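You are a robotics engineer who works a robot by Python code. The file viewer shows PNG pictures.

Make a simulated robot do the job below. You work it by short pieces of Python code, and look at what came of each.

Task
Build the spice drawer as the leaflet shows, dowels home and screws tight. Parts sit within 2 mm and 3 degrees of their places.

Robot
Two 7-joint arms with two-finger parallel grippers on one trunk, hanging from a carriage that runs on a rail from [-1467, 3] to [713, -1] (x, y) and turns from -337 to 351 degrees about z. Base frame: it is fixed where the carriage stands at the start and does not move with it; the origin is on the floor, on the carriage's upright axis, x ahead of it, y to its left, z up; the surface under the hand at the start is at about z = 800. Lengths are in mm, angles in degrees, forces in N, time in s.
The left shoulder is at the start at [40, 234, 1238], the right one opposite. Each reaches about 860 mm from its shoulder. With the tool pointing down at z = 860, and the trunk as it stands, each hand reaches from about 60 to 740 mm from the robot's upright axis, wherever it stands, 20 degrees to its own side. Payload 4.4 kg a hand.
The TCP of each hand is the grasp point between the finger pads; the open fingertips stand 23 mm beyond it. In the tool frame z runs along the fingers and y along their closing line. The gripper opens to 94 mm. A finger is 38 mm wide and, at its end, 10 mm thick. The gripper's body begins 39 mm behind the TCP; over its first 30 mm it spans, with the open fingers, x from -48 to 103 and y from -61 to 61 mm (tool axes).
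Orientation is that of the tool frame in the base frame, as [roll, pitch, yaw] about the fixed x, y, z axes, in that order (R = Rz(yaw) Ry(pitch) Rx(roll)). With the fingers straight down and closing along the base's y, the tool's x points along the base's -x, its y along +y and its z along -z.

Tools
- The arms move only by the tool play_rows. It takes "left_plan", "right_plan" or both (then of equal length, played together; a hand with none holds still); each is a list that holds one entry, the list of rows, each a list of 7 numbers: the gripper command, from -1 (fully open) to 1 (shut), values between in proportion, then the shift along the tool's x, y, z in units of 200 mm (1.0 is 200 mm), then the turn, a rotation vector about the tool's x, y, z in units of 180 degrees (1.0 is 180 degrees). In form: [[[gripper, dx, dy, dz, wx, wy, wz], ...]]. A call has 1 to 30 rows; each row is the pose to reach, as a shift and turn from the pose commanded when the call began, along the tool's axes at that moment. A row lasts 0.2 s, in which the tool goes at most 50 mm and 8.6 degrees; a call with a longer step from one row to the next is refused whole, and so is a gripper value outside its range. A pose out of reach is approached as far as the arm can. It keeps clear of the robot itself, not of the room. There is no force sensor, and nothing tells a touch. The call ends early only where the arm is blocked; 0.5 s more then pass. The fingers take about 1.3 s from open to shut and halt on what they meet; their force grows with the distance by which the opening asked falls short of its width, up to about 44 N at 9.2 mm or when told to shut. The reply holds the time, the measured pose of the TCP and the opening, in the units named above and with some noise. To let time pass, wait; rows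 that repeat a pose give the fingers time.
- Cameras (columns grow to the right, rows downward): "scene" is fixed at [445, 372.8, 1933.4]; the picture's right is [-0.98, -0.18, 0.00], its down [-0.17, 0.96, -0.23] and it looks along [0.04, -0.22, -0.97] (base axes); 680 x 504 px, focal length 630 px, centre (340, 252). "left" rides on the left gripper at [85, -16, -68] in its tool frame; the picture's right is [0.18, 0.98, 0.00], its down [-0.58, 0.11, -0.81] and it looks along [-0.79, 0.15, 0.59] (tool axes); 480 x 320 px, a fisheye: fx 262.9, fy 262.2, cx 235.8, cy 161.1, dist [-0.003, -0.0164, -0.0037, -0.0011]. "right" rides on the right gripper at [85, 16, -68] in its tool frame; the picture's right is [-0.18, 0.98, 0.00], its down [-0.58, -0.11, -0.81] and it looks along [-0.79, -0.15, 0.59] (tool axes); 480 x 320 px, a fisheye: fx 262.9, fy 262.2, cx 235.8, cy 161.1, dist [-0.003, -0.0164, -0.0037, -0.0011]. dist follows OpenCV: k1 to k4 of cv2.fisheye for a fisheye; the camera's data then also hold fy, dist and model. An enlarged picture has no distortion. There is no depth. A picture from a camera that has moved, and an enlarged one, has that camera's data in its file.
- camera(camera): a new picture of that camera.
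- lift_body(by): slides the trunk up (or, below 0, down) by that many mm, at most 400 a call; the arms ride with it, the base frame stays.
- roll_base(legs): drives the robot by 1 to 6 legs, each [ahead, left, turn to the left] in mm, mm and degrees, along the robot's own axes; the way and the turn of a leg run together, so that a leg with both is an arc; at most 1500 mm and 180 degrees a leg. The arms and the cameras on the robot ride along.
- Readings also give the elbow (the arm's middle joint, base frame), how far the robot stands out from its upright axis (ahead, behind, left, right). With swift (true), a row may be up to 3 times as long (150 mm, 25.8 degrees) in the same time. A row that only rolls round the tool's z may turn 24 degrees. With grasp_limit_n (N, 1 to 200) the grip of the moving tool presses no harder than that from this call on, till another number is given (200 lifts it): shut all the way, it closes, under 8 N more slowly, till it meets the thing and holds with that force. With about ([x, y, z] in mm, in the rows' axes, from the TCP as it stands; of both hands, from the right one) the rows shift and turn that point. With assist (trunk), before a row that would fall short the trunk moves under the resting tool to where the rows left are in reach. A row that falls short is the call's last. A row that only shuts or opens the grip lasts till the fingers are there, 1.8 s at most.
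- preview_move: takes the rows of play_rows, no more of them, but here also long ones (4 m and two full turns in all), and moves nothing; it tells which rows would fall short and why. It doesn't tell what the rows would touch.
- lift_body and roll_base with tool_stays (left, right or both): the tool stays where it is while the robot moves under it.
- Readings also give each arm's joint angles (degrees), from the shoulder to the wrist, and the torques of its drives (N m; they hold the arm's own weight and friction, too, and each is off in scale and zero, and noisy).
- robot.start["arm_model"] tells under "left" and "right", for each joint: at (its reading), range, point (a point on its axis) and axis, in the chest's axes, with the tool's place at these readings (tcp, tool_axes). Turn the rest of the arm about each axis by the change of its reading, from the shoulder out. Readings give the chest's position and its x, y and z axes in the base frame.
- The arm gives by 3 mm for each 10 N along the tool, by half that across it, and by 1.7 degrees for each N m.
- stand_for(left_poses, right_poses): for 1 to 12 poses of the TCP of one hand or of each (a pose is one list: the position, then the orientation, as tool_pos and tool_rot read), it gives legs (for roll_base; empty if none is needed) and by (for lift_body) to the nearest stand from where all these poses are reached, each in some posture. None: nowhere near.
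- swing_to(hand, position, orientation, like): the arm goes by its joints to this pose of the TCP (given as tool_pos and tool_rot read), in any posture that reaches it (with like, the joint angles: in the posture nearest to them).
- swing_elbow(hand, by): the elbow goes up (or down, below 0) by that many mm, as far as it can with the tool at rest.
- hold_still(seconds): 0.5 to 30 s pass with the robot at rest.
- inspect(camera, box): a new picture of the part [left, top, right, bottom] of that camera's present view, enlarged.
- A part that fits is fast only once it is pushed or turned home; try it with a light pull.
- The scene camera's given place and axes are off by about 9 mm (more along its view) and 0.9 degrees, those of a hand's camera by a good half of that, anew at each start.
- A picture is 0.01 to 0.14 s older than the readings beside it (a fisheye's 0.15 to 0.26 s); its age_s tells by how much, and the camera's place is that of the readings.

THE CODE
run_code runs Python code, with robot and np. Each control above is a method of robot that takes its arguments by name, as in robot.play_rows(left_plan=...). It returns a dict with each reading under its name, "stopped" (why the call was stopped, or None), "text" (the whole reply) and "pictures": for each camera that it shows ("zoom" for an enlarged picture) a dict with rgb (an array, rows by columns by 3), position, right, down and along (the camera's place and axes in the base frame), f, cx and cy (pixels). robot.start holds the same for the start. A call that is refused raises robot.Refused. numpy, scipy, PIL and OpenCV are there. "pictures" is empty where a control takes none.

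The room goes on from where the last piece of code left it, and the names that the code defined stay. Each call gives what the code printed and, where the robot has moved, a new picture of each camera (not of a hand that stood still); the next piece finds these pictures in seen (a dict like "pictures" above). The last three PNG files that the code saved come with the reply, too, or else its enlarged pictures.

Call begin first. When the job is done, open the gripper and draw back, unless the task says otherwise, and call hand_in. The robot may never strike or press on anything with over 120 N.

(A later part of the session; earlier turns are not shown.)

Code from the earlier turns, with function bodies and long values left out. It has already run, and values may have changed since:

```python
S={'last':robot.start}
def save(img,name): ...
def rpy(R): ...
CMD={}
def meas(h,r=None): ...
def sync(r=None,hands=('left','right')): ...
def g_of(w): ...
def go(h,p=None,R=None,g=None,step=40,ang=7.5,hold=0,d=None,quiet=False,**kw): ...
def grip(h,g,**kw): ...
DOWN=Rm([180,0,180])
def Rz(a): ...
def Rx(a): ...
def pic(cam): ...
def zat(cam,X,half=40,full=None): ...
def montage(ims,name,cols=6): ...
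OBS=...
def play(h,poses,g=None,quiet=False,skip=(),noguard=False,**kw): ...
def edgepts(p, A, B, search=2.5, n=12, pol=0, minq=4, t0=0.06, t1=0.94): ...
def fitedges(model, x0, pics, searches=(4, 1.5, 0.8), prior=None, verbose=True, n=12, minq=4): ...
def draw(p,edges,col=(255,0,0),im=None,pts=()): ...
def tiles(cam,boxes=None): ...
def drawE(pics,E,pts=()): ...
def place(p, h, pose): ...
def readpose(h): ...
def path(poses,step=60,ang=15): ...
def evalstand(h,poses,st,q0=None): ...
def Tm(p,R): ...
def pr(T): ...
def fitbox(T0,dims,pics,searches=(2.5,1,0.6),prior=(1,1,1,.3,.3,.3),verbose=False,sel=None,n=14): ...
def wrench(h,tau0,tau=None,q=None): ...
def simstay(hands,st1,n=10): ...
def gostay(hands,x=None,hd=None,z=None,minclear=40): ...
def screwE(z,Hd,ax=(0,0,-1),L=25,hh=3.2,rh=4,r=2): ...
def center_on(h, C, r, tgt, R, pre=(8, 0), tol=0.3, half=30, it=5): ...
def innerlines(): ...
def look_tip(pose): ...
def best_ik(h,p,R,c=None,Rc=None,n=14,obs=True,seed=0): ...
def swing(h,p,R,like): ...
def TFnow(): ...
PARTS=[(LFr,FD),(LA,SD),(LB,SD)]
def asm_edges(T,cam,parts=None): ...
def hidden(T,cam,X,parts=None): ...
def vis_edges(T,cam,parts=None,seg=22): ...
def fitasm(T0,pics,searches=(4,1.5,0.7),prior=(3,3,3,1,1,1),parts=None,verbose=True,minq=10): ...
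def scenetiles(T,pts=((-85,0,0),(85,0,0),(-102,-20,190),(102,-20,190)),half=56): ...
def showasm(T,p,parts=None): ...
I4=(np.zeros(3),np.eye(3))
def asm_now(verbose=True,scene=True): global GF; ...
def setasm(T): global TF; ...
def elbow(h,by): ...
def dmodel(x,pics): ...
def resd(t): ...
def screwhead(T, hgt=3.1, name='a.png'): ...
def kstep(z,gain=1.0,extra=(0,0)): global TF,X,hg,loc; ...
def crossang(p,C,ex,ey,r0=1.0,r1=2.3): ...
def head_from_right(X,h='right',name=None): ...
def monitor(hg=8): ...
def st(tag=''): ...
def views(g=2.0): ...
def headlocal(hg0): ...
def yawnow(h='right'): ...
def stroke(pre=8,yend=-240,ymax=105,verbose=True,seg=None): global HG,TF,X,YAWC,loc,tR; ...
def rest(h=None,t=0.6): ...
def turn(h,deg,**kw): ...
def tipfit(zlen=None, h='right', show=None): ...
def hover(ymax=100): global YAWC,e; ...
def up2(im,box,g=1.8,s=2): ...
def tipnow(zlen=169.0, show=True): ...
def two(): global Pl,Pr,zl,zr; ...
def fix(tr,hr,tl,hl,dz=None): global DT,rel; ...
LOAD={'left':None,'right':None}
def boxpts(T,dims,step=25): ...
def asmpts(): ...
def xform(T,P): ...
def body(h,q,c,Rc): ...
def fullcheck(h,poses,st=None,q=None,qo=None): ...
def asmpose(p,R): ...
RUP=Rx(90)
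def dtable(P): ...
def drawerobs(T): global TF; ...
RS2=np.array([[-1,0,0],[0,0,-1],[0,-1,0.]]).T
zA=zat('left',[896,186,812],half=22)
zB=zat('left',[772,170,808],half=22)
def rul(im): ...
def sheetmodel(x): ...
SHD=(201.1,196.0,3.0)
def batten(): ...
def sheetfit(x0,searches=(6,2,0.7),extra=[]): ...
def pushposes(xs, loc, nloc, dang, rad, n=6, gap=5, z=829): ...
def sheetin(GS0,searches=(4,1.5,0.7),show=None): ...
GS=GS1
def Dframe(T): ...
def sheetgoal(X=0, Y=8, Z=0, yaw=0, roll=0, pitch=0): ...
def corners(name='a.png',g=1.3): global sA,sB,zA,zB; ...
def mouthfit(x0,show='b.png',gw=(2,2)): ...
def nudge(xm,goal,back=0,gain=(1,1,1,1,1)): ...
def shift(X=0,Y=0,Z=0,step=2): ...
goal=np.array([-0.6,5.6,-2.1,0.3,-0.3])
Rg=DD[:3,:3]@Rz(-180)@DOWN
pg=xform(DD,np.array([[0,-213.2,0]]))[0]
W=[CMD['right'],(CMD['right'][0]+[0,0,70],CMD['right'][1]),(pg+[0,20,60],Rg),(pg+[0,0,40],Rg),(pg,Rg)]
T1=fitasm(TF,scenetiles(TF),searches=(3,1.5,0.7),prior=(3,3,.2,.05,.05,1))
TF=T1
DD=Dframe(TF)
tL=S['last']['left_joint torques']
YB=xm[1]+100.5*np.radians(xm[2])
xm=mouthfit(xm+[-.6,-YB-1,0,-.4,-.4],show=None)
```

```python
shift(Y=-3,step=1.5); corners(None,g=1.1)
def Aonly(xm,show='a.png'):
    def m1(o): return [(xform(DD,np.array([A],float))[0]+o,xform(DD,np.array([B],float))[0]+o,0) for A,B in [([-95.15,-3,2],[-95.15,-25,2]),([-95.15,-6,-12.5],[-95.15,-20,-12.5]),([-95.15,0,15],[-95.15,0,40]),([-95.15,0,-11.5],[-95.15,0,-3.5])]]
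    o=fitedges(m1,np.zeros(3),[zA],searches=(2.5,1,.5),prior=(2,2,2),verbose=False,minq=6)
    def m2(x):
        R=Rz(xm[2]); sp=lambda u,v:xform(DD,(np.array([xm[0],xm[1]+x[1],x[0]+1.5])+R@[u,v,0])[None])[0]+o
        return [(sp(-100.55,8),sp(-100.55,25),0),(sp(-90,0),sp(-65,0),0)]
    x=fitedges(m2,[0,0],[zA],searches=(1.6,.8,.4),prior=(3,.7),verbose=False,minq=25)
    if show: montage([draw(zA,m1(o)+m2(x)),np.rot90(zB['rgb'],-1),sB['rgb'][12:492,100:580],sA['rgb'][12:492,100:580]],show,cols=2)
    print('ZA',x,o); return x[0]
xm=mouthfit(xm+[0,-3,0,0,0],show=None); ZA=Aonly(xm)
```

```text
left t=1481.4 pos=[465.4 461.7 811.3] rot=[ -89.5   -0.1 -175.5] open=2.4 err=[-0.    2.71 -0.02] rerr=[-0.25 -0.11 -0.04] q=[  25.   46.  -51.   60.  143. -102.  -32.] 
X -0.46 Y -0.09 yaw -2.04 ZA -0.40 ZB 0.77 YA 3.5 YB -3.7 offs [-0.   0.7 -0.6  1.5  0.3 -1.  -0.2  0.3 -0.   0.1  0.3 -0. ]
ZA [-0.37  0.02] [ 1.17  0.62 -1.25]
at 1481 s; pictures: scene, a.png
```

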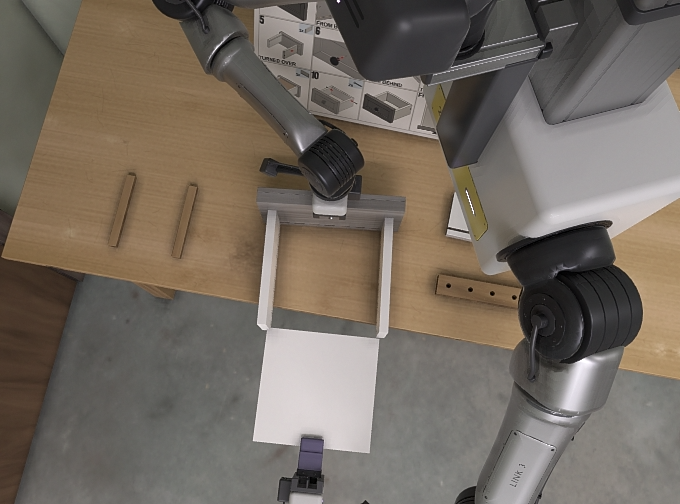

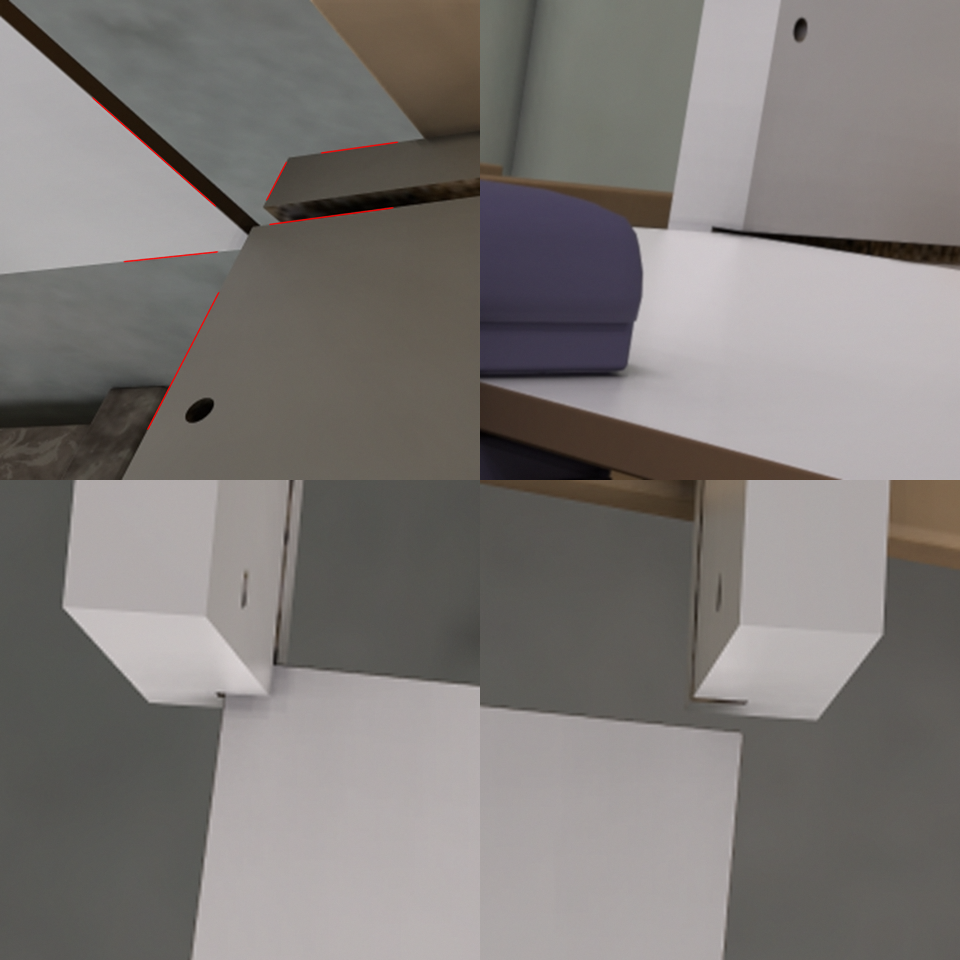

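```python
shift(X=0.2,Y=-5.5,Z=0.4,step=1.4); corners('a.png',g=1.1); xm=mouthfit(xm+[0,-5,0,0,0],show=None); print(wrench('left',tL)[0])
```

```text
left t=1483.0 pos=[466.2 454.1 813.2] rot=[ -89.8   -0.1 -175.4] open=2.4 err=[-0.02  0.55  1.48] rerr=[ 0.05 -0.09  0.06] q=[  24.   46.  -50.   62.  143. -100.  -32.] 
X 0.04 Y -5.72 yaw -2.05 ZA 0.44 ZB 0.77 YA -2.1 YB -9.3 offs [-0.   0.4  0.5  1.5  0.3 -1.  -0.1  0.3 -0.   0.1  0.3 -0. ]
[ 1.03  0.22 -0.49]
at 1483 s; pictures: scene, left, a.png
```

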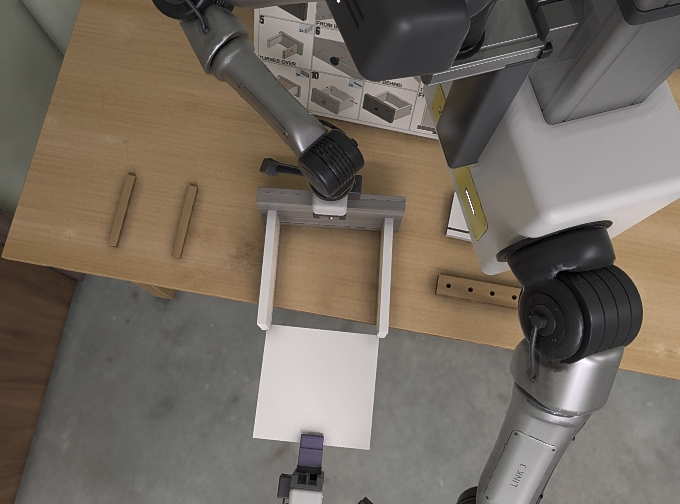

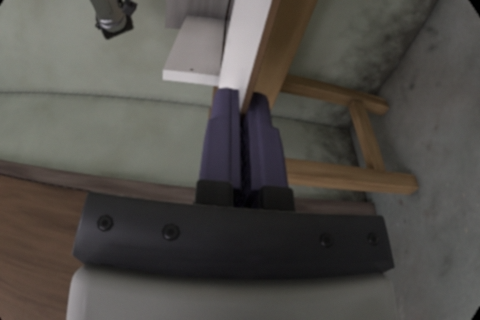

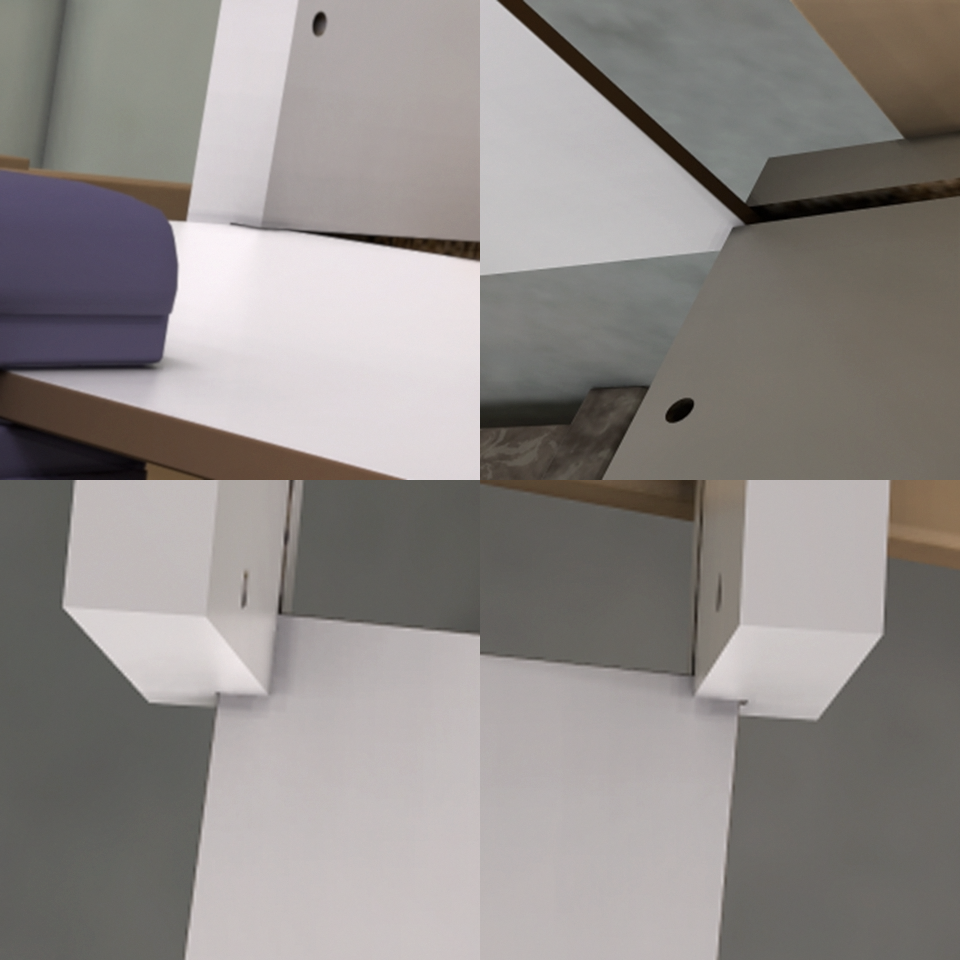

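```python
nudge(np.array([0,xm[1],xm[2],0,0]),[0,xm[1]-7,0,-.3,-.3]); Yl=xm[1]-7; print(wrench('left',tL)[0])
def sheetD():
    Ts=Tm(*readpose('left'))@GS; x0=np.array([*Ts[:2,3],814.7,rpy(Ts[:3,:3])[2],201.16,196.1])
    f=pic('scene'); ps=[zat('scene',xform(Ts,np.array([l],float))[0],half=40,full=f) for l in ((-70,98,0),(70,98,0),(0,-98,0))]
    def m(x):
        c=np.array([x[0],x[1],814.7]); R=Rz(x[2]); P=lambda u,v:c+R@[u,v,0]
        return [(P(-85,98.05),P(-35,98.05),0),(P(35,98.05),P(85,98.05),0),(P(-60,-98.05),P(60,-98.05),0)]
    x=fitedges(m,[x0[0],x0[1],x0[3]],ps,searches=(3,1,.5),prior=(.2,5,2),verbose=False,minq=10); l=np.linalg.inv(DD)@[x[0],x[1],814.7,1]
    print('lead %.1f rear %.1f yaw %.2f'%(l[1]-98.05,l[1]+98.05,x[2]-rpy(DD[:3,:3])[2]),'lag',np.round(DD[:3,:3].T@(meas('left')[0]-CMD['left'][0]),1),'F',np.round(DD[:3,:3].T@wrench('left',tL)[0],1)); return l[1]-98.05
for d_ in (20,40,50,50):
    shift(Y=-d_,step=6); Yl=sheetD()
    if (DD[:3,:3].T@(meas('left')[0]-CMD['left'][0]))[1]>5: break
```

```text
left t=1485.1 pos=[459.1 447.  812.5] rot=[ -89.7   -0.1 -173.6] open=2.4 err=[-0.68  1.11  1.07] rerr=[-0.04 -0.1  -0.19] q=[ 22.  48. -50.  65. 144. -97. -32.] 
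[-2.82 -2.31  2.  ]
left t=1486.9 pos=[460.8 427.5 812.8] rot=[ -89.7    0.  -173.5] open=2.4 err=[-1.22  1.48  1.36] rerr=[-0.03 -0.2  -0.09] q=[ 21.  48. -51.  69. 145. -93. -31.] 
lead -33.6 rear 162.5 yaw -0.01 lag [-1.   1.6  1.4] F [-1.9 -1.2  0.5]
left t=1489.1 pos=[464.6 388.6 812.4] rot=[ -89.7   -0.1 -173.6] open=2.4 err=[-1.9   2.33  0.92] rerr=[-0.04 -0.1  -0.19] q=[ 19.  48. -51.  75. 144. -87. -30.] 
lead -71.7 rear 124.4 yaw -0.09 lag [-1.6  2.5  0.9] F [-3.  -2.6  1.8]
left t=1492.0 pos=[470.9 338.  813.6] rot=[ -89.7   -0.1 -173.6] open=2.4 err=[-1.21  1.41  2.08] rerr=[-0.04 -0.1  -0.19] q=[ 17.  46. -53.  82. 143. -80. -28.] 
lead -123.3 rear 72.8 yaw -0.09 lag [-1.   1.5  2.1] F [-2.9 -4.5  2.1]
left t=1494.7 pos=[477.5 288.1 811.6] rot=[ -89.6   -0.1 -173.7] open=2.4 err=[-0.21  1.2   0.04] rerr=[-0.14 -0.11 -0.29] q=[ 15.  44. -54.  87. 140. -74. -26.] 
lead -173.3 rear 22.8 yaw -0.11 lag [-0.1  1.2  0. ] F [-1.4 -7.1  0.9]
at 1495 s; pictures: scene, left, 4499_zoom.png, 4500_zoom.png, 4501_zoom.png
```

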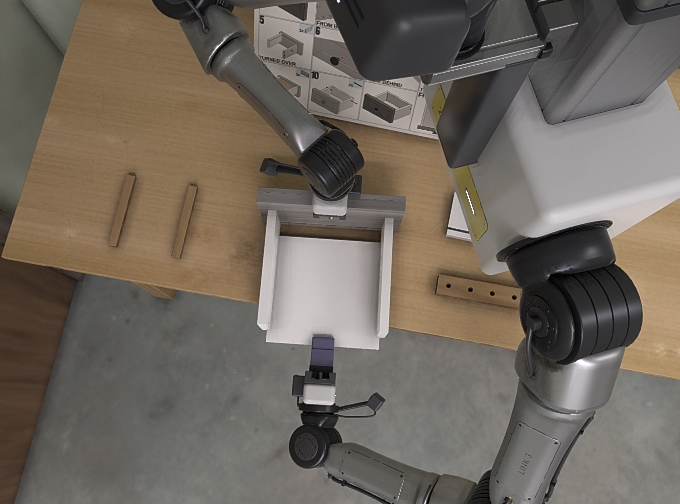

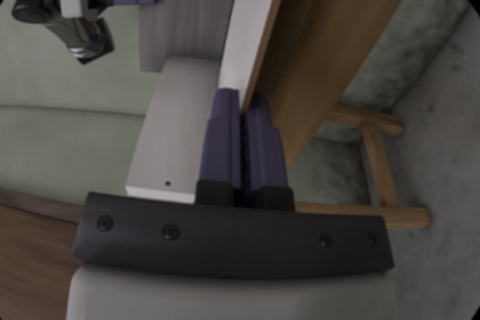

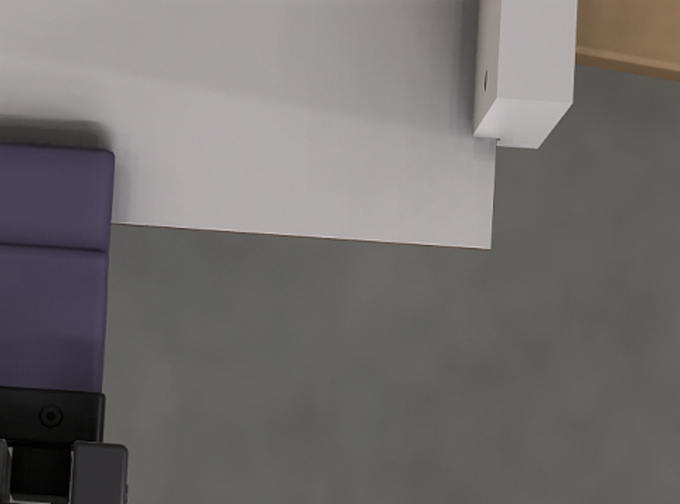

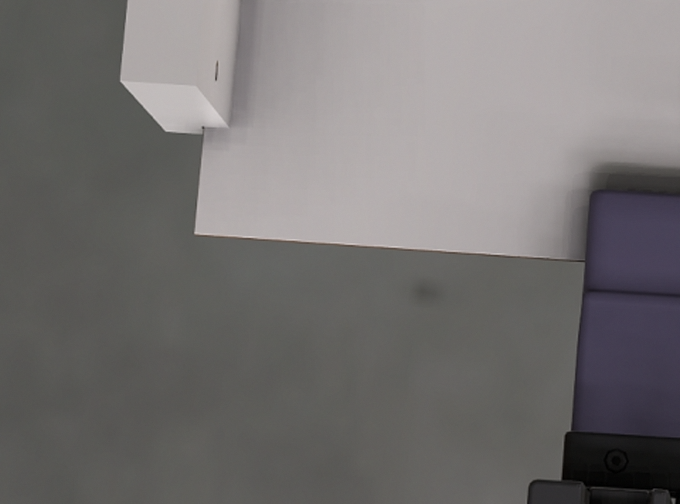

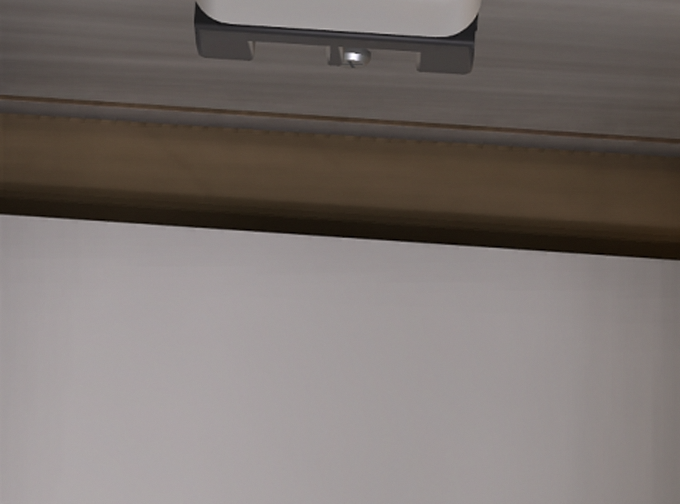

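```python
shift(Y=-22,step=5); Yl=sheetD(); tL=S['last']['left_joint torques']
for k in range(5):
    shift(Y=-3.5,step=1.8); Yl=sheetD()
    if (DD[:3,:3].T@(meas('left')[0]-CMD['left'][0]))[1]>5.5: break
T1=fitasm(TF,scenetiles(TF),searches=(3,1.5,0.7),prior=(3,3,.2,.05,.05,1)); print(T1[:3,3]-TF[:3,3],rpy(T1[:3,:3]))
corners(None); montage([sB['rgb'][12:492,100:580],sA['rgb'][12:492,100:580]],'a.png')
```

```text
left t=1496.5 pos=[480.1 264.7 813.6] rot=[ -89.7   -0.1 -173.6] open=2.4 err=[-0.08 -0.34  2.02] rerr=[-0.04 -0.1  -0.19] q=[ 15.  42. -54.  89. 139. -71. -24.] 
lead -195.8 rear 0.3 yaw -0.09 lag [-0.1 -0.3  2. ] F [-2.2 -7.9  2.1]
left t=1497.8 pos=[480.1 261.7 812.2] rot=[ -89.7   -0.1 -173.6] open=2.4 err=[-0.47  0.14  0.62] rerr=[-0.04 -0.1  -0.19] q=[ 15.  42. -54.  89. 138. -70. -24.] 
lead -199.0 rear -2.9 yaw -0.10 lag [-0.5  0.2  0.6] F [ 0.3 -0.4 -0.4]
left t=1499.0 pos=[480.9 259.5 814.1] rot=[ -89.7   -0.1 -173.6] open=2.4 err=[-0.06  1.42  2.52] rerr=[-0.04 -0.1  -0.19] q=[ 15.  42. -54.  90. 138. -70. -24.] 
lead -202.3 rear -6.2 yaw -0.10 lag [0.1 1.4 2.5] F [ 0.2 -0.3  0. ]
left t=1500.3 pos=[480.7 255.1 812.7] rot=[ -89.7    0.  -173.6] open=2.4 err=[-0.66  0.49  1.11] rerr=[-0.03 -0.2  -0.19] q=[ 15.  42. -54.  90. 138. -70. -24.] 
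lead -205.7 rear -9.6 yaw -0.09 lag [-0.6  0.6  1.1] F [ 0.3 -0.9  0.6]
left t=1501.5 pos=[481.1 253.1 812.3] rot=[ -89.8   -0.1 -173.5] open=2.4 err=[-0.65  1.97  0.71] rerr=[ 0.06 -0.09 -0.09] q=[ 15.  42. -54.  90. 138. -69. -24.] 
lead -206.6 rear -10.5 yaw -0.02 lag [-0.4  2.   0.7] F [ 2.6 -5.4 -2.1]
left t=1502.7 pos=[480.8 254.3 812.7] rot=[ -89.9   -0.1 -173.5] open=2.4 err=[-1.34  6.65  1.11] rerr=[ 0.15 -0.08 -0.09] q=[ 14.  42. -54.  90. 138. -69. -24.] 
lead -207.6 rear -11.5 yaw -0.01 lag [-0.6  6.8  1.1] F [  0.6 -11.2  -0.3]
asm fit [ 0.01 -1.54  0.07  0.02  0.01 -0.01] n 164 inl 136 sd [0.04 0.06 0.17 0.04 0.04 0.02]
[ 0.01 -1.54  0.07] [  90.02    0.01 -173.58]
at 1503 s; pictures: scene, left, a.png
```

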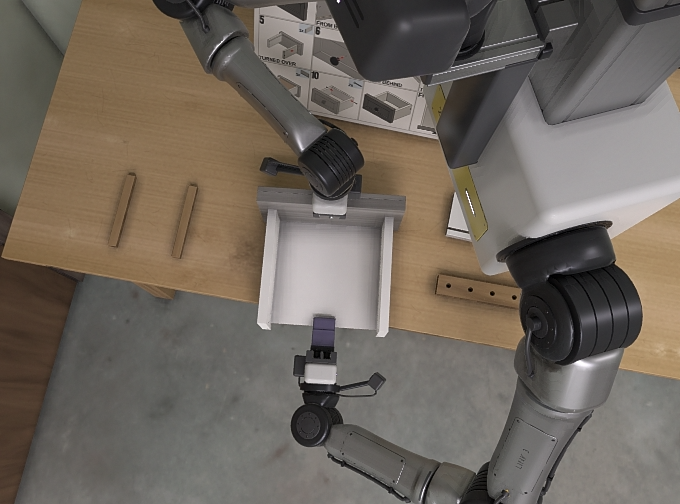

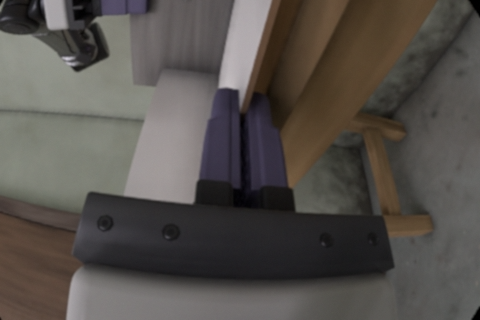

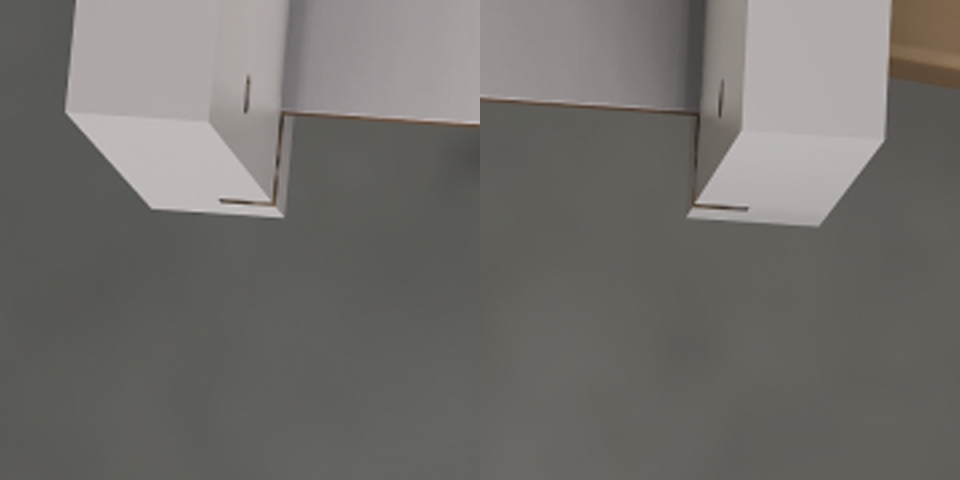

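```python
shift(Y=3.5); grip('left',g_of(22),skip=('drawer','table')); rest('left',t=0.5); LOAD['left']=None
shift(Y=70,step=10)
T1=fitasm(TF,scenetiles(TF),searches=(3,1.5,0.7),prior=(3,3,.2,.05,.05,1)); TF=T1; drawerobs(TF); DD=Dframe(TF)
def rearedge():
    z=zat('scene',xform(DD,np.array([[0,-10,1.5]]))[0],half=70); out=[]
    for a,b in ((-80,-30),(30,80)):
        ob=edgepts(z,*xform(DD,np.array([[a,-10,1.5],[b,-10,1.5]])),search=4,n=4,minq=10); out.append(np.median([xform(np.linalg.inv(DD),(o+d*(814.7-o[2])/d[2])[None])[0,1] for o,d in ob]))
    print('sheet rear edge',np.round(out,2)); return z
save(rearedge()['rgb'],'a.png'); GR_D=np.linalg.inv(Tm(*readpose('right')))@TF; print(GR_D)
```

```text
left t=1504.2 pos=[481.8 253.4 811.1] rot=[ -89.7   -0.1 -173.5] open=2.4 err=[ 0.05  2.27 -0.49] rerr=[-0.04 -0.1  -0.09] q=[ 14.  42. -54.  90. 138. -69. -24.] 
left t=1504.9 pos=[482.9 250.9 812.4] rot=[ -89.7   -0.1 -173.5] open=22.0 err=[ 1.15 -0.23  0.81] rerr=[-0.04 -0.1  -0.09] q=[ 14.  42. -54.  90. 138. -69. -24.] 
left t=1505.4 pos=[482.9 251.  812.4] rot=[ -89.7   -0.1 -173.5] open=22.0 err=[ 1.15 -0.13  0.81] rerr=[-0.04 -0.1  -0.09] q=[ 14.  42. -54.  90. 138. -69. -24.] 
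left t=1508.1 pos=[475.4 321.1 812.7] rot=[ -89.7   -0.1 -173.5] open=22.0 err=[1.5  0.41 1.17] rerr=[-0.04 -0.1  -0.09] q=[ 16.  45. -52.  84. 142. -78. -27.] 
asm fit [-0.03 -0.61  0.08  0.03  0.    0.1 ] n 163 inl 134 sd [0.04 0.06 0.17 0.04 0.04 0.02]
sheet rear edge [-9.86 -9.87]
[[ -1.    -0.    -0.    -0.11]
 [  0.    -0.    -1.   -13.7 ]
 [  0.    -1.     0.    62.26]
 [  0.     0.     0.     1.  ]]
at 1508 s; pictures: scene, left, a.png
```

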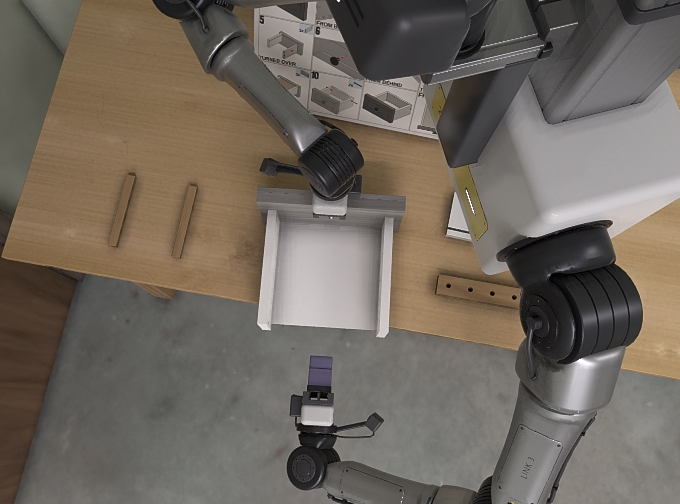

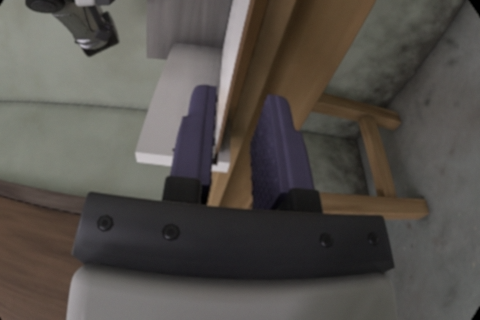

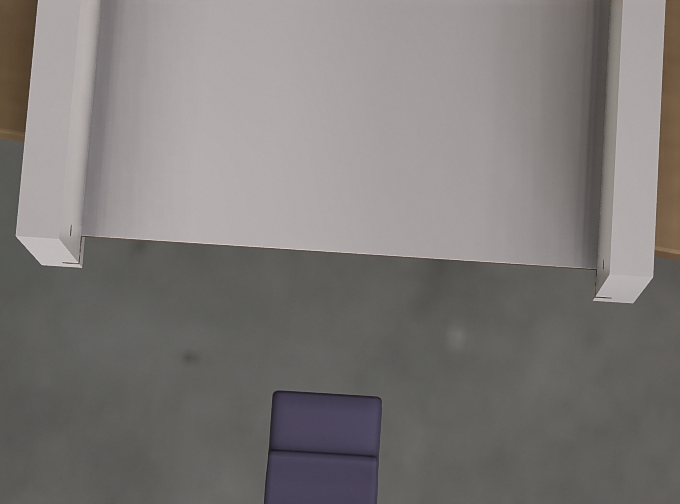

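```python
go('left',d=[0,50,100],step=30,quiet=True); rest('left',t=0.5)
PARTS0=list(PARTS); PARTS=PARTS0+[(Tm(np.array([0,-50.8,92.]),Rx(90)),SHD)]
def slidepath(G,c0,c1,a0,a1,n=14,zl=80):
    out=[]
    for t in np.linspace(0,1,n+1)[1:]:
        R=Rz(a0+(a1-a0)*t)@RUP; c=np.r_[np.array(c0)+(np.array(c1)-c0)*t,TF[2,3]]-R@[0,0,zl]; out.append(pr(Tm(c,R)@np.linalg.inv(G)))
    return out
G_=np.linalg.inv(Tm(*CMD['right']))@TF; c0=xform(TF,np.array([[0,0,80.]]))[0][:2]; a0=rpy(TF[:3,:3])[2]%360
P_=slidepath(G_,c0,(570,88),a0,270,n=24); P_=[(p+[0,0,0.5],R) for p,R in P_]
OBS.pop('drawer'); LOAD['right']=xform(G_,asmpts()); print(fullcheck('right',P_))
play('right',P_); rest(t=0.6)
T0=Tm(*readpose('right'))@GR_D; T0=Tm(np.r_[T0[:2,3],863.4],Rz(rpy(T0[:3,:3])[2])@RUP)
TF=fitasm(T0,scenetiles(T0),searches=(4,1.5,0.7),prior=(3,3,.2,.05,.05,1)); print(TF[:3,3],rpy(TF[:3,:3]))
```

```text
left t=1510.0 pos=[474.7 370.5 913.2] rot=[ -89.7   -0.1 -173.5] open=22.0 err=[ 0.8  -0.19  1.67] rerr=[-0.04 -0.1  -0.09] q=[ 19.  56. -48.  95. 148. -78. -18.] 
{'err': np.float64(0.2), 'marg': 6, 'q': array([  90.,   29., -117.,  117., -103.,   66.,   26.]), 'load-table': 1, 'load-trunk': 12}
right t=1515.2 pos=[660.4  88.2 926.2] rot=[-179.8    0.2   89.5] open=26.8 err=[-1.94  0.15  0.7 ] rerr=[-0.19  0.19 -0.33] q=[  91.   28. -117.  117. -102.   66.   27.] 
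asm fit [ 0.64  0.16 -0.03  0.03 -0.01 -0.06] n 220 inl 198 sd [0.04 0.04 0.15 0.03 0.03 0.02]
[647.93  88.78 863.37] [ 90.01   0.03 -90.42]
at 1516 s; pictures: scene, right, left, 4580_zoom.png, 4581_zoom.png, 4582_zoom.png
```

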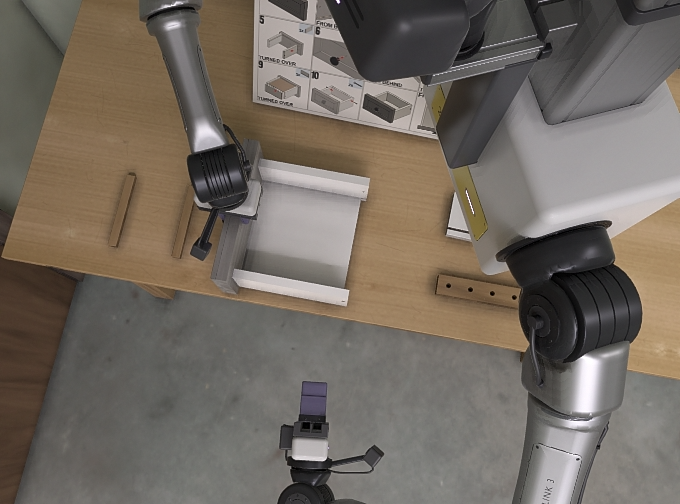

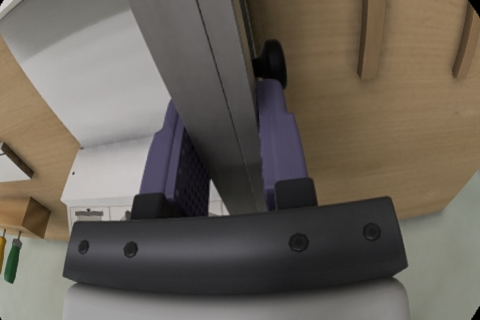

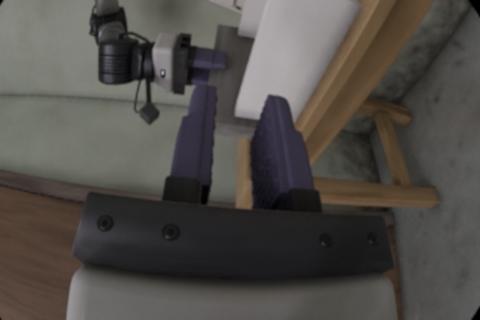

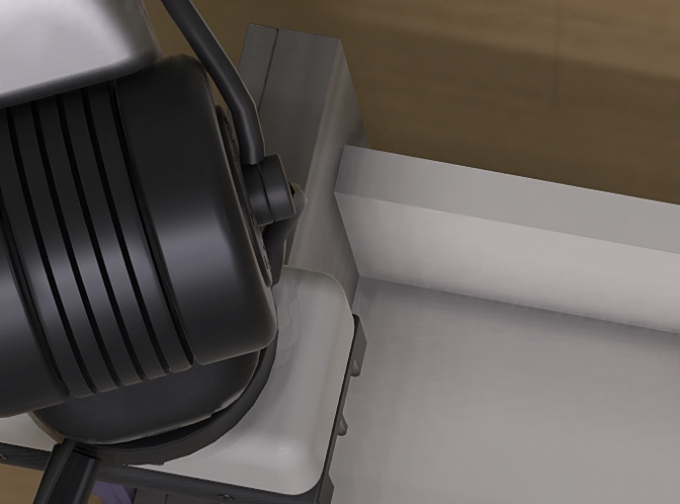

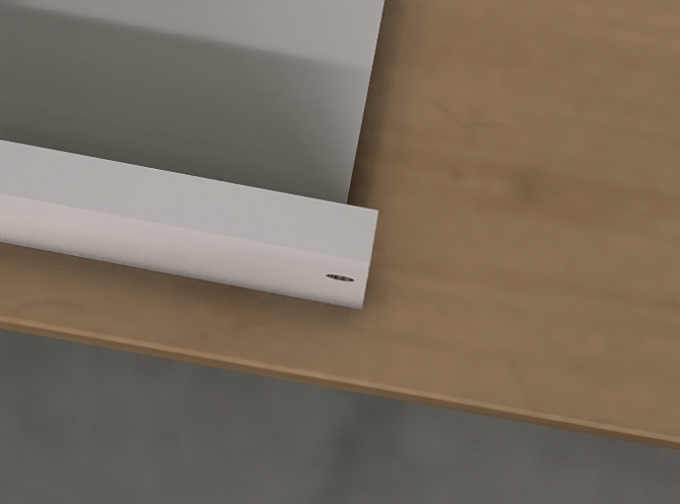

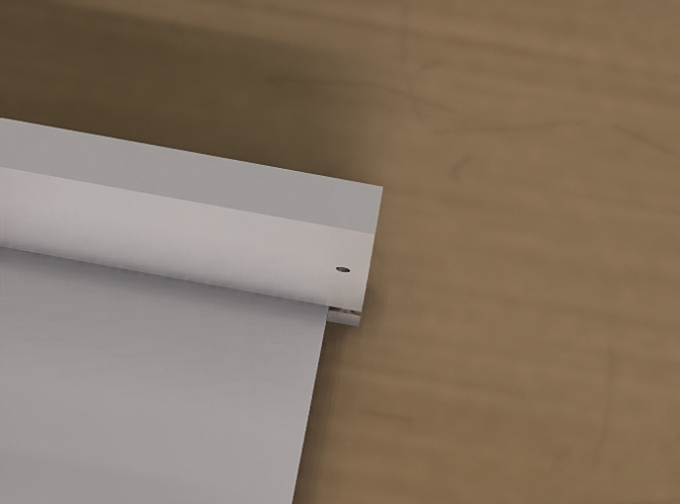

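```python
grip('right',g_of(55)); rest(t=0.5); LOAD['right']=None
go('right',d=[0,0,70],step=15,quiet=True); rest(t=0.5)
TF=fitasm(TF,scenetiles(TF),searches=(3,1.5,0.7),prior=(3,3,.2,.05,.05,1)); print(TF[:3,3],rpy(TF[:3,:3])); drawerobs(TF); DD=Dframe(TF)
Lp=[(np.array([261,-4.7,950.]),Rz(-2.7)@DOWN),(np.array([261,-4.7,826.]),Rz(-2.7)@DOWN),(np.array([261,20,950.]),Rz(-2.7)@DOWN),(np.array([380,220,960.]),RS2)]
Rp=[(np.array([307,205,1060.]),Rz(0)@DOWN),(np.array([307,205,982.]),Rz(0)@DOWN),(np.array([400,89,900.]),Rz(-90)@DOWN),(np.array([455,89,865.]),Rz(-90)@DOWN)]
res=[]
for x in (-200,-120,-40,40):
    for hd in (10,20,30):
        for z in (1280,1360):
            a=evalstand('left',Lp,(x,hd,z)); b=evalstand('right',Rp,(x,hd,z),S['last']['right_joint angles'])
            if a and b: res.append((min(a[0],b[0]),x,hd,z,a[1:5],b[1:4]))
for r in sorted(res,key=lambda r:-r[0])[:8]: print(r)
```

```text
right t=1516.7 pos=[661.3  89.7 924.2] rot=[-179.8    0.2   90. ] open=54.8 err=[-1.04  1.65 -1.3 ] rerr=[-0.19  0.19  0.17] q=[  90.   28. -117.  117. -102.   66.   26.] 
asm fit [ 0.34  0.7   0.02  0.   -0.    0.34] n 226 inl 203 sd [0.03 0.04 0.14 0.03 0.03 0.02]
[648.27  89.48 863.39] [ 90.01   0.04 -90.08]
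(np.float64(20.4), -40, 20, 1360, (20, 117, array([ 48.,   3., -93., 103.,  48., -95.,  78.]), array([ 34.,  23., -54.,  63., 135., -80., -17.])), (23, 112, array([  91.,    3., -114.,  102.,  -94.,   66.,  -60.])))
(np.float64(19.7), -120, 20, 1280, (20, 117, array([ 67.,  -2., -95.,  97.,  66., -89.,  77.]), array([ 45.,  17., -53.,  56., 136., -82.,  -9.])), (30, 112, array([  96.,    9., -107.,   95.,  -85.,   74.,  -75.])))
(np.float64(17.5), -120, 20, 1360, (17, 117, array([ 57.,  -2., -96.,  89.,  57., -86.,  71.]), array([ 46.,   8., -53.,  32., 133., -91., -24.])), (27, 112, array([  90.,    6., -113.,   91.,  -91.,   67.,  -75.])))
(np.float64(17.4), -40, 20, 1280, (17, 117, array([  73.,   -1., -105.,  111.,   69.,  -83.,   93.]), array([ 42.,  32., -65.,  79., 147., -69., -12.])), (26, 112, array([  97.,    5., -107.,  105.,  -87.,   73.,  -61.])))
(np.float64(16.8), 40, 30, 1360, (17, 117, array([  59.,   -6., -113.,  110.,   54.,  -85.,   91.]), array([ 40.,  25., -75.,  72., 146., -73., -22.])), (24, 112, array([  92.,    5., -116.,  115., -100.,   66.,  -38.])))
(np.float64(16.6), -40, 30, 1360, (17, 117, array([ 48.,  -5., -96.,  98.,  48., -94.,  71.]), array([ 39.,   9., -55.,  49., 129., -88., -17.])), (26, 112, array([  93.,   13., -116.,  109.,  -97.,   65.,  -52.])))
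(np.float64(16.3), -40, 30, 1280, (16, 117, array([ 58.,  -7., -94., 105.,  59., -98.,  78.]), array([ 40.,  15., -53.,  68., 130., -82.,  -4.])), (29, 112, array([  99.,   15., -109.,  113.,  -89.,   71.,  -54.])))
(np.float64(15.3), 40, 30, 1280, (15, 117, array([  68.,   -8., -107.,  118.,   64.,  -89.,   97.]), array([ 42.,  31., -71.,  86., 145., -68., -11.])), (24, 112, array([  99.,    7., -108.,  119.,  -90.,   71.,  -40.])))
at 1519 s; pictures: scene, right, 4590_zoom.png, 4591_zoom.png, 4592_zoom.png
```

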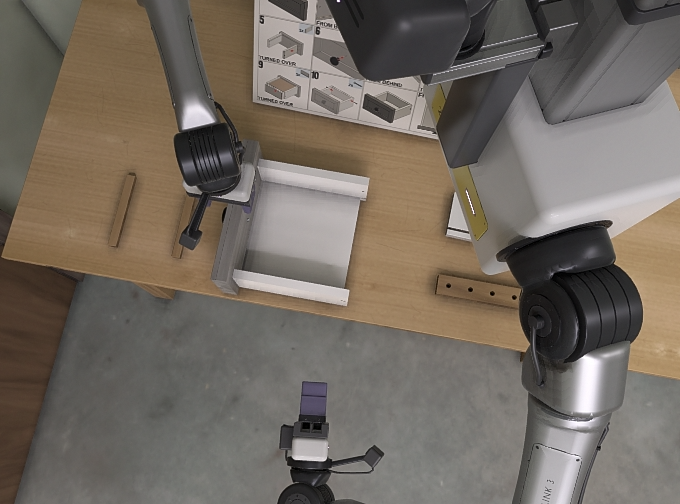

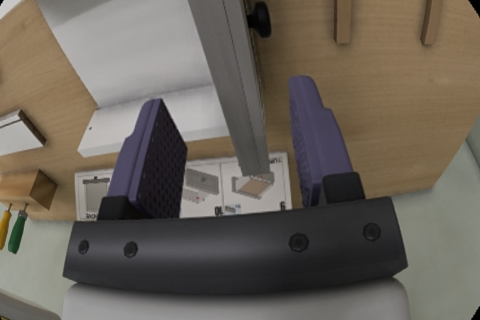

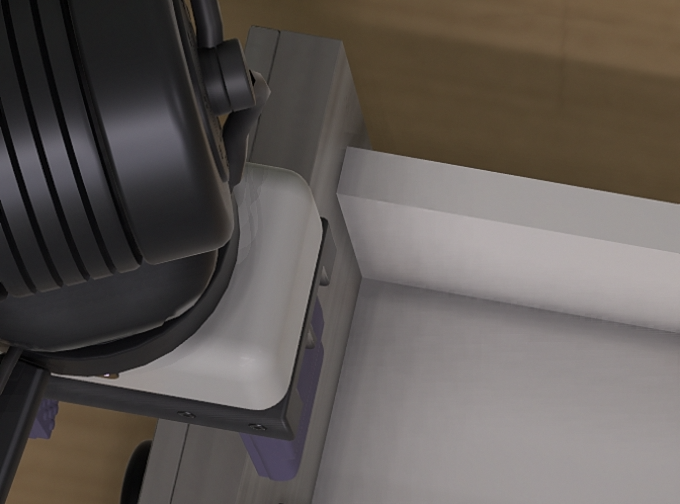

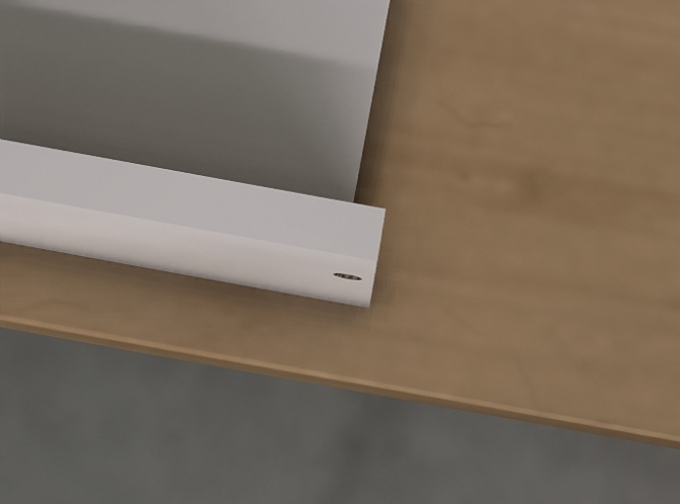

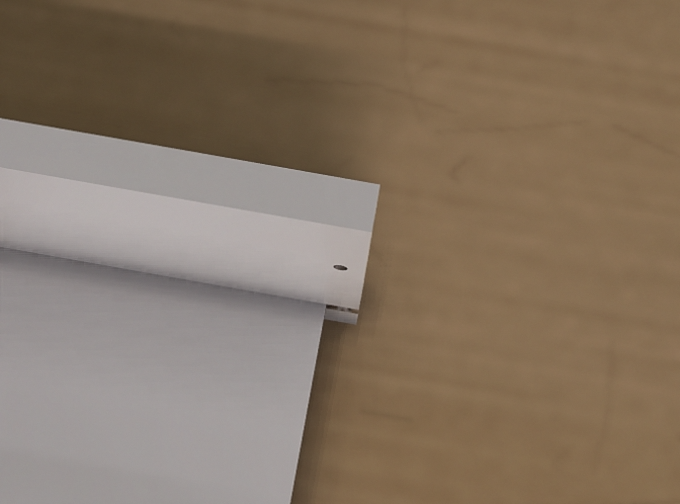

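```python
go('right',[640,100,1070],Rz(0)@DOWN,step=30); rest(t=0.5)
print(simstay(['right'],(-70,20,1340)))
gostay(['right'],-70,20,1340); sync()
def backmodel(x):
    c=np.array([x[0],x[1],815.2]); R=Rz(x[2]); a,b=x[3]/2,x[4]/2; P=lambda u,v:c+R@[u,v,0]
    return [(P(-a,-b),P(a,-b),0),(P(-a,-b),P(-a,b-16),0),(P(a,-b),P(a,b-16),0),(P(-a,b),P(a,b),0),(P(-a,b-x[5]),P(a,b-x[5]),0),(P(-a,b-x[6]),P(a,b-x[6]),0)]
f=pic('scene'); ps=[zat('scene',[193+d,-1.5,815],half=38,full=f) for d in (-60,60)]
xb=fitedges(backmodel,[193,-1.5,-2.67,189.5,85,10.5,14.5],ps,searches=(1.8,.8,.5),prior=[3,3,1,2,.5,.5,.5],n=16)
montage(drawE(ps,backmodel(xb)),'a.png')
```

```text
right t=1522.1 pos=[ 639.2  100.2 1069.7] rot=[ 179.8   -0.1 -179.8] open=54.8 err=[-0.8  0.2 -0.3] rerr=[0.2 0.1 0.2] q=[ 104.   29. -107.  124.  -85.   75.  -63.] 
{'left': (137, 0, 16, array([ 20.,  56., -48.,  96., 148., -78., -18.])), 'right': (133, np.float64(0.2), 21, array([  87.,   11., -107.,   42.,  -78.,   75., -130.]))}
{'left': (137, 0, 16, array([ 20.,  56., -48.,  96., 148., -78., -18.])), 'right': (133, np.float64(0.2), 21, array([  87.,   11., -107.,   42.,  -78.,   75., -130.]))}
stand [-72.4, 0.4, 20.2] [-74.0, 0.0, 1338.4] [179.0, 349.7, 1012.0] [634.8, 103.7, 1069.3] [408.5, -120.8, 1306.3] [-130.2, 550.5, 1130.1]
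fit [193.1   -1.6   -2.66 188.9   84.6   10.03  14.67] n [16, 16, 16, 16, 17, 17] med [0.01, 0.01, 0.03, 0.01, 0.0, 0.01]
at 1534 s; pictures: scene, right, left, a.png
```

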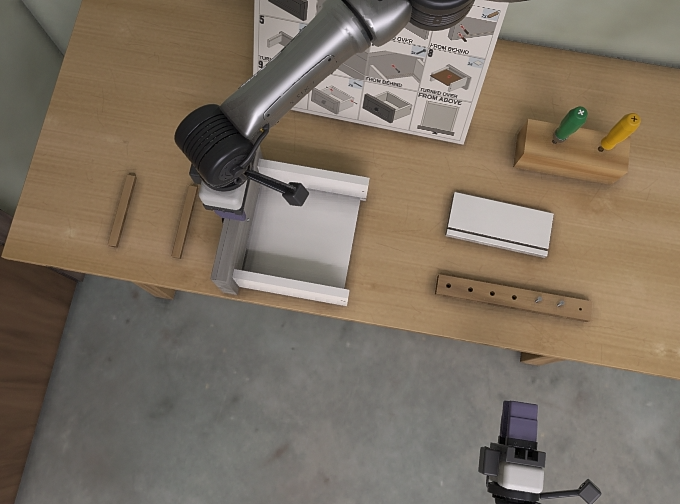

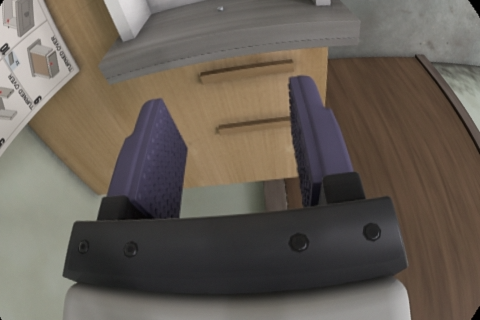

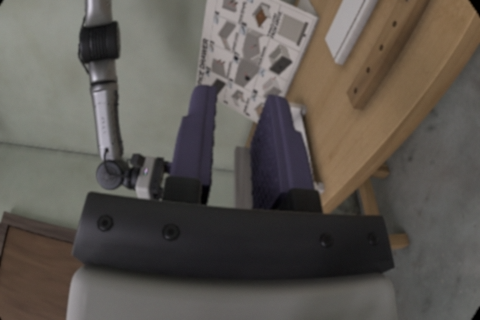

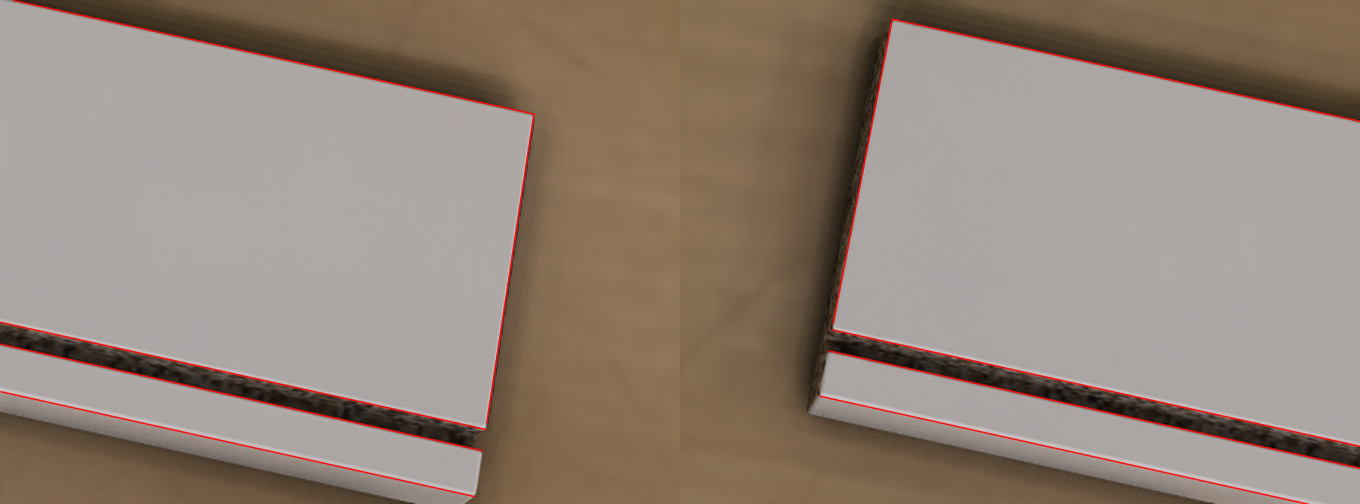

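```python
BD=(189.0,85.0,15.0); TB=Tm(np.array([xb[0],xb[1]-0.1,807.7]),Rz(xb[2]))   # back frame: +y = grooved edge, +z = grooved face
pg=xform(TB,np.array([[66,0,18.3]]))[0]; Rg=TB[:3,:3]@DOWN
W=[CMD['left'],(np.array([240,150,980.]),Rg),(pg+[0,0,60],Rg),(pg+[0,0,20],Rg),(pg,Rg)]; print(fullcheck('left',path(W,step=20,ang=8)))
go('left',*W[1],g=-1.0,step=30); go('left',*W[2],step=30); rest('left',t=0.5); go('left',*W[3],step=10); rest('left',t=0.6)
ps=[place(t,'left',I4) for t in tiles('left',[[40,0,200,160],[160,0,320,160],[290,0,450,160]])]
Gb=np.linalg.inv(Tm(*readpose('left')))@TB; Gb1=fitbox(Gb,BD,ps,prior=(.5,2,.5,.3,.3,1),verbose=True); print(Gb1[:3,3],Gb[:3,3],rpy(Gb1[:3,:3]))
```

```text
{'err': np.float64(0.0), 'marg': 16, 'q': array([ 43.,  -1., -97.,  83.,  43., -81.,  68.]), 'hand-table': 3}
left t=1537.5 pos=[237.9 149.1 980.6] rot=[179.8   0.1 177.4] open=94.2 err=[-2.1 -0.9  0.6] rerr=[ 0.2  -0.11  0.06] q=[ 53.  24. -86. 118.  55. -96.  68.] 
left t=1539.3 pos=[259.3  -5.  886.2] rot=[179.9   0.  177.3] open=94.2 err=[ 0.28 -0.23  0.2 ] rerr=[ 0.1  -0.   -0.04] q=[ 45.   0. -93.  92.  45. -89.  70.] 
left t=1539.8 pos=[259.2  -5.1 886.5] rot=[-179.9    0.2  177.2] open=94.2 err=[ 0.18 -0.33  0.5 ] rerr=[-0.11 -0.2  -0.14] q=[ 45.   1. -93.  92.  45. -89.  70.] 
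left t=1540.9 pos=[258.5  -5.4 849. ] rot=[180.    0.2 177.2] open=94.2 err=[-0.52 -0.63  3.  ] rerr=[-0.01 -0.2  -0.14] q=[ 44.   0. -95.  87.  44. -84.  68.] 
left t=1541.5 pos=[258.3  -5.5 849.3] rot=[-179.9    0.2  177.2] open=94.2 err=[-0.72 -0.73  3.3 ] rerr=[-0.11 -0.2  -0.14] q=[ 44.   0. -95.  87.  44. -84.  68.] 
fit [-1.2   0.37 -0.06  0.08 -0.33  0.05] n [7, 0, 0, 3, 4, 4, 0, 14, 0, 9, 0, 0] med [0.03, None, None, 0.01, 0.04, 0.05, None, 0.02, None, 0.01, None, None]
[63.84  0.9  41.55] [65.04  0.53 41.61] [179.96   0.16 179.94]
at 1542 s; pictures: scene, left, 4609_zoom.png, 4610_zoom.png, 4611_zoom.png
```

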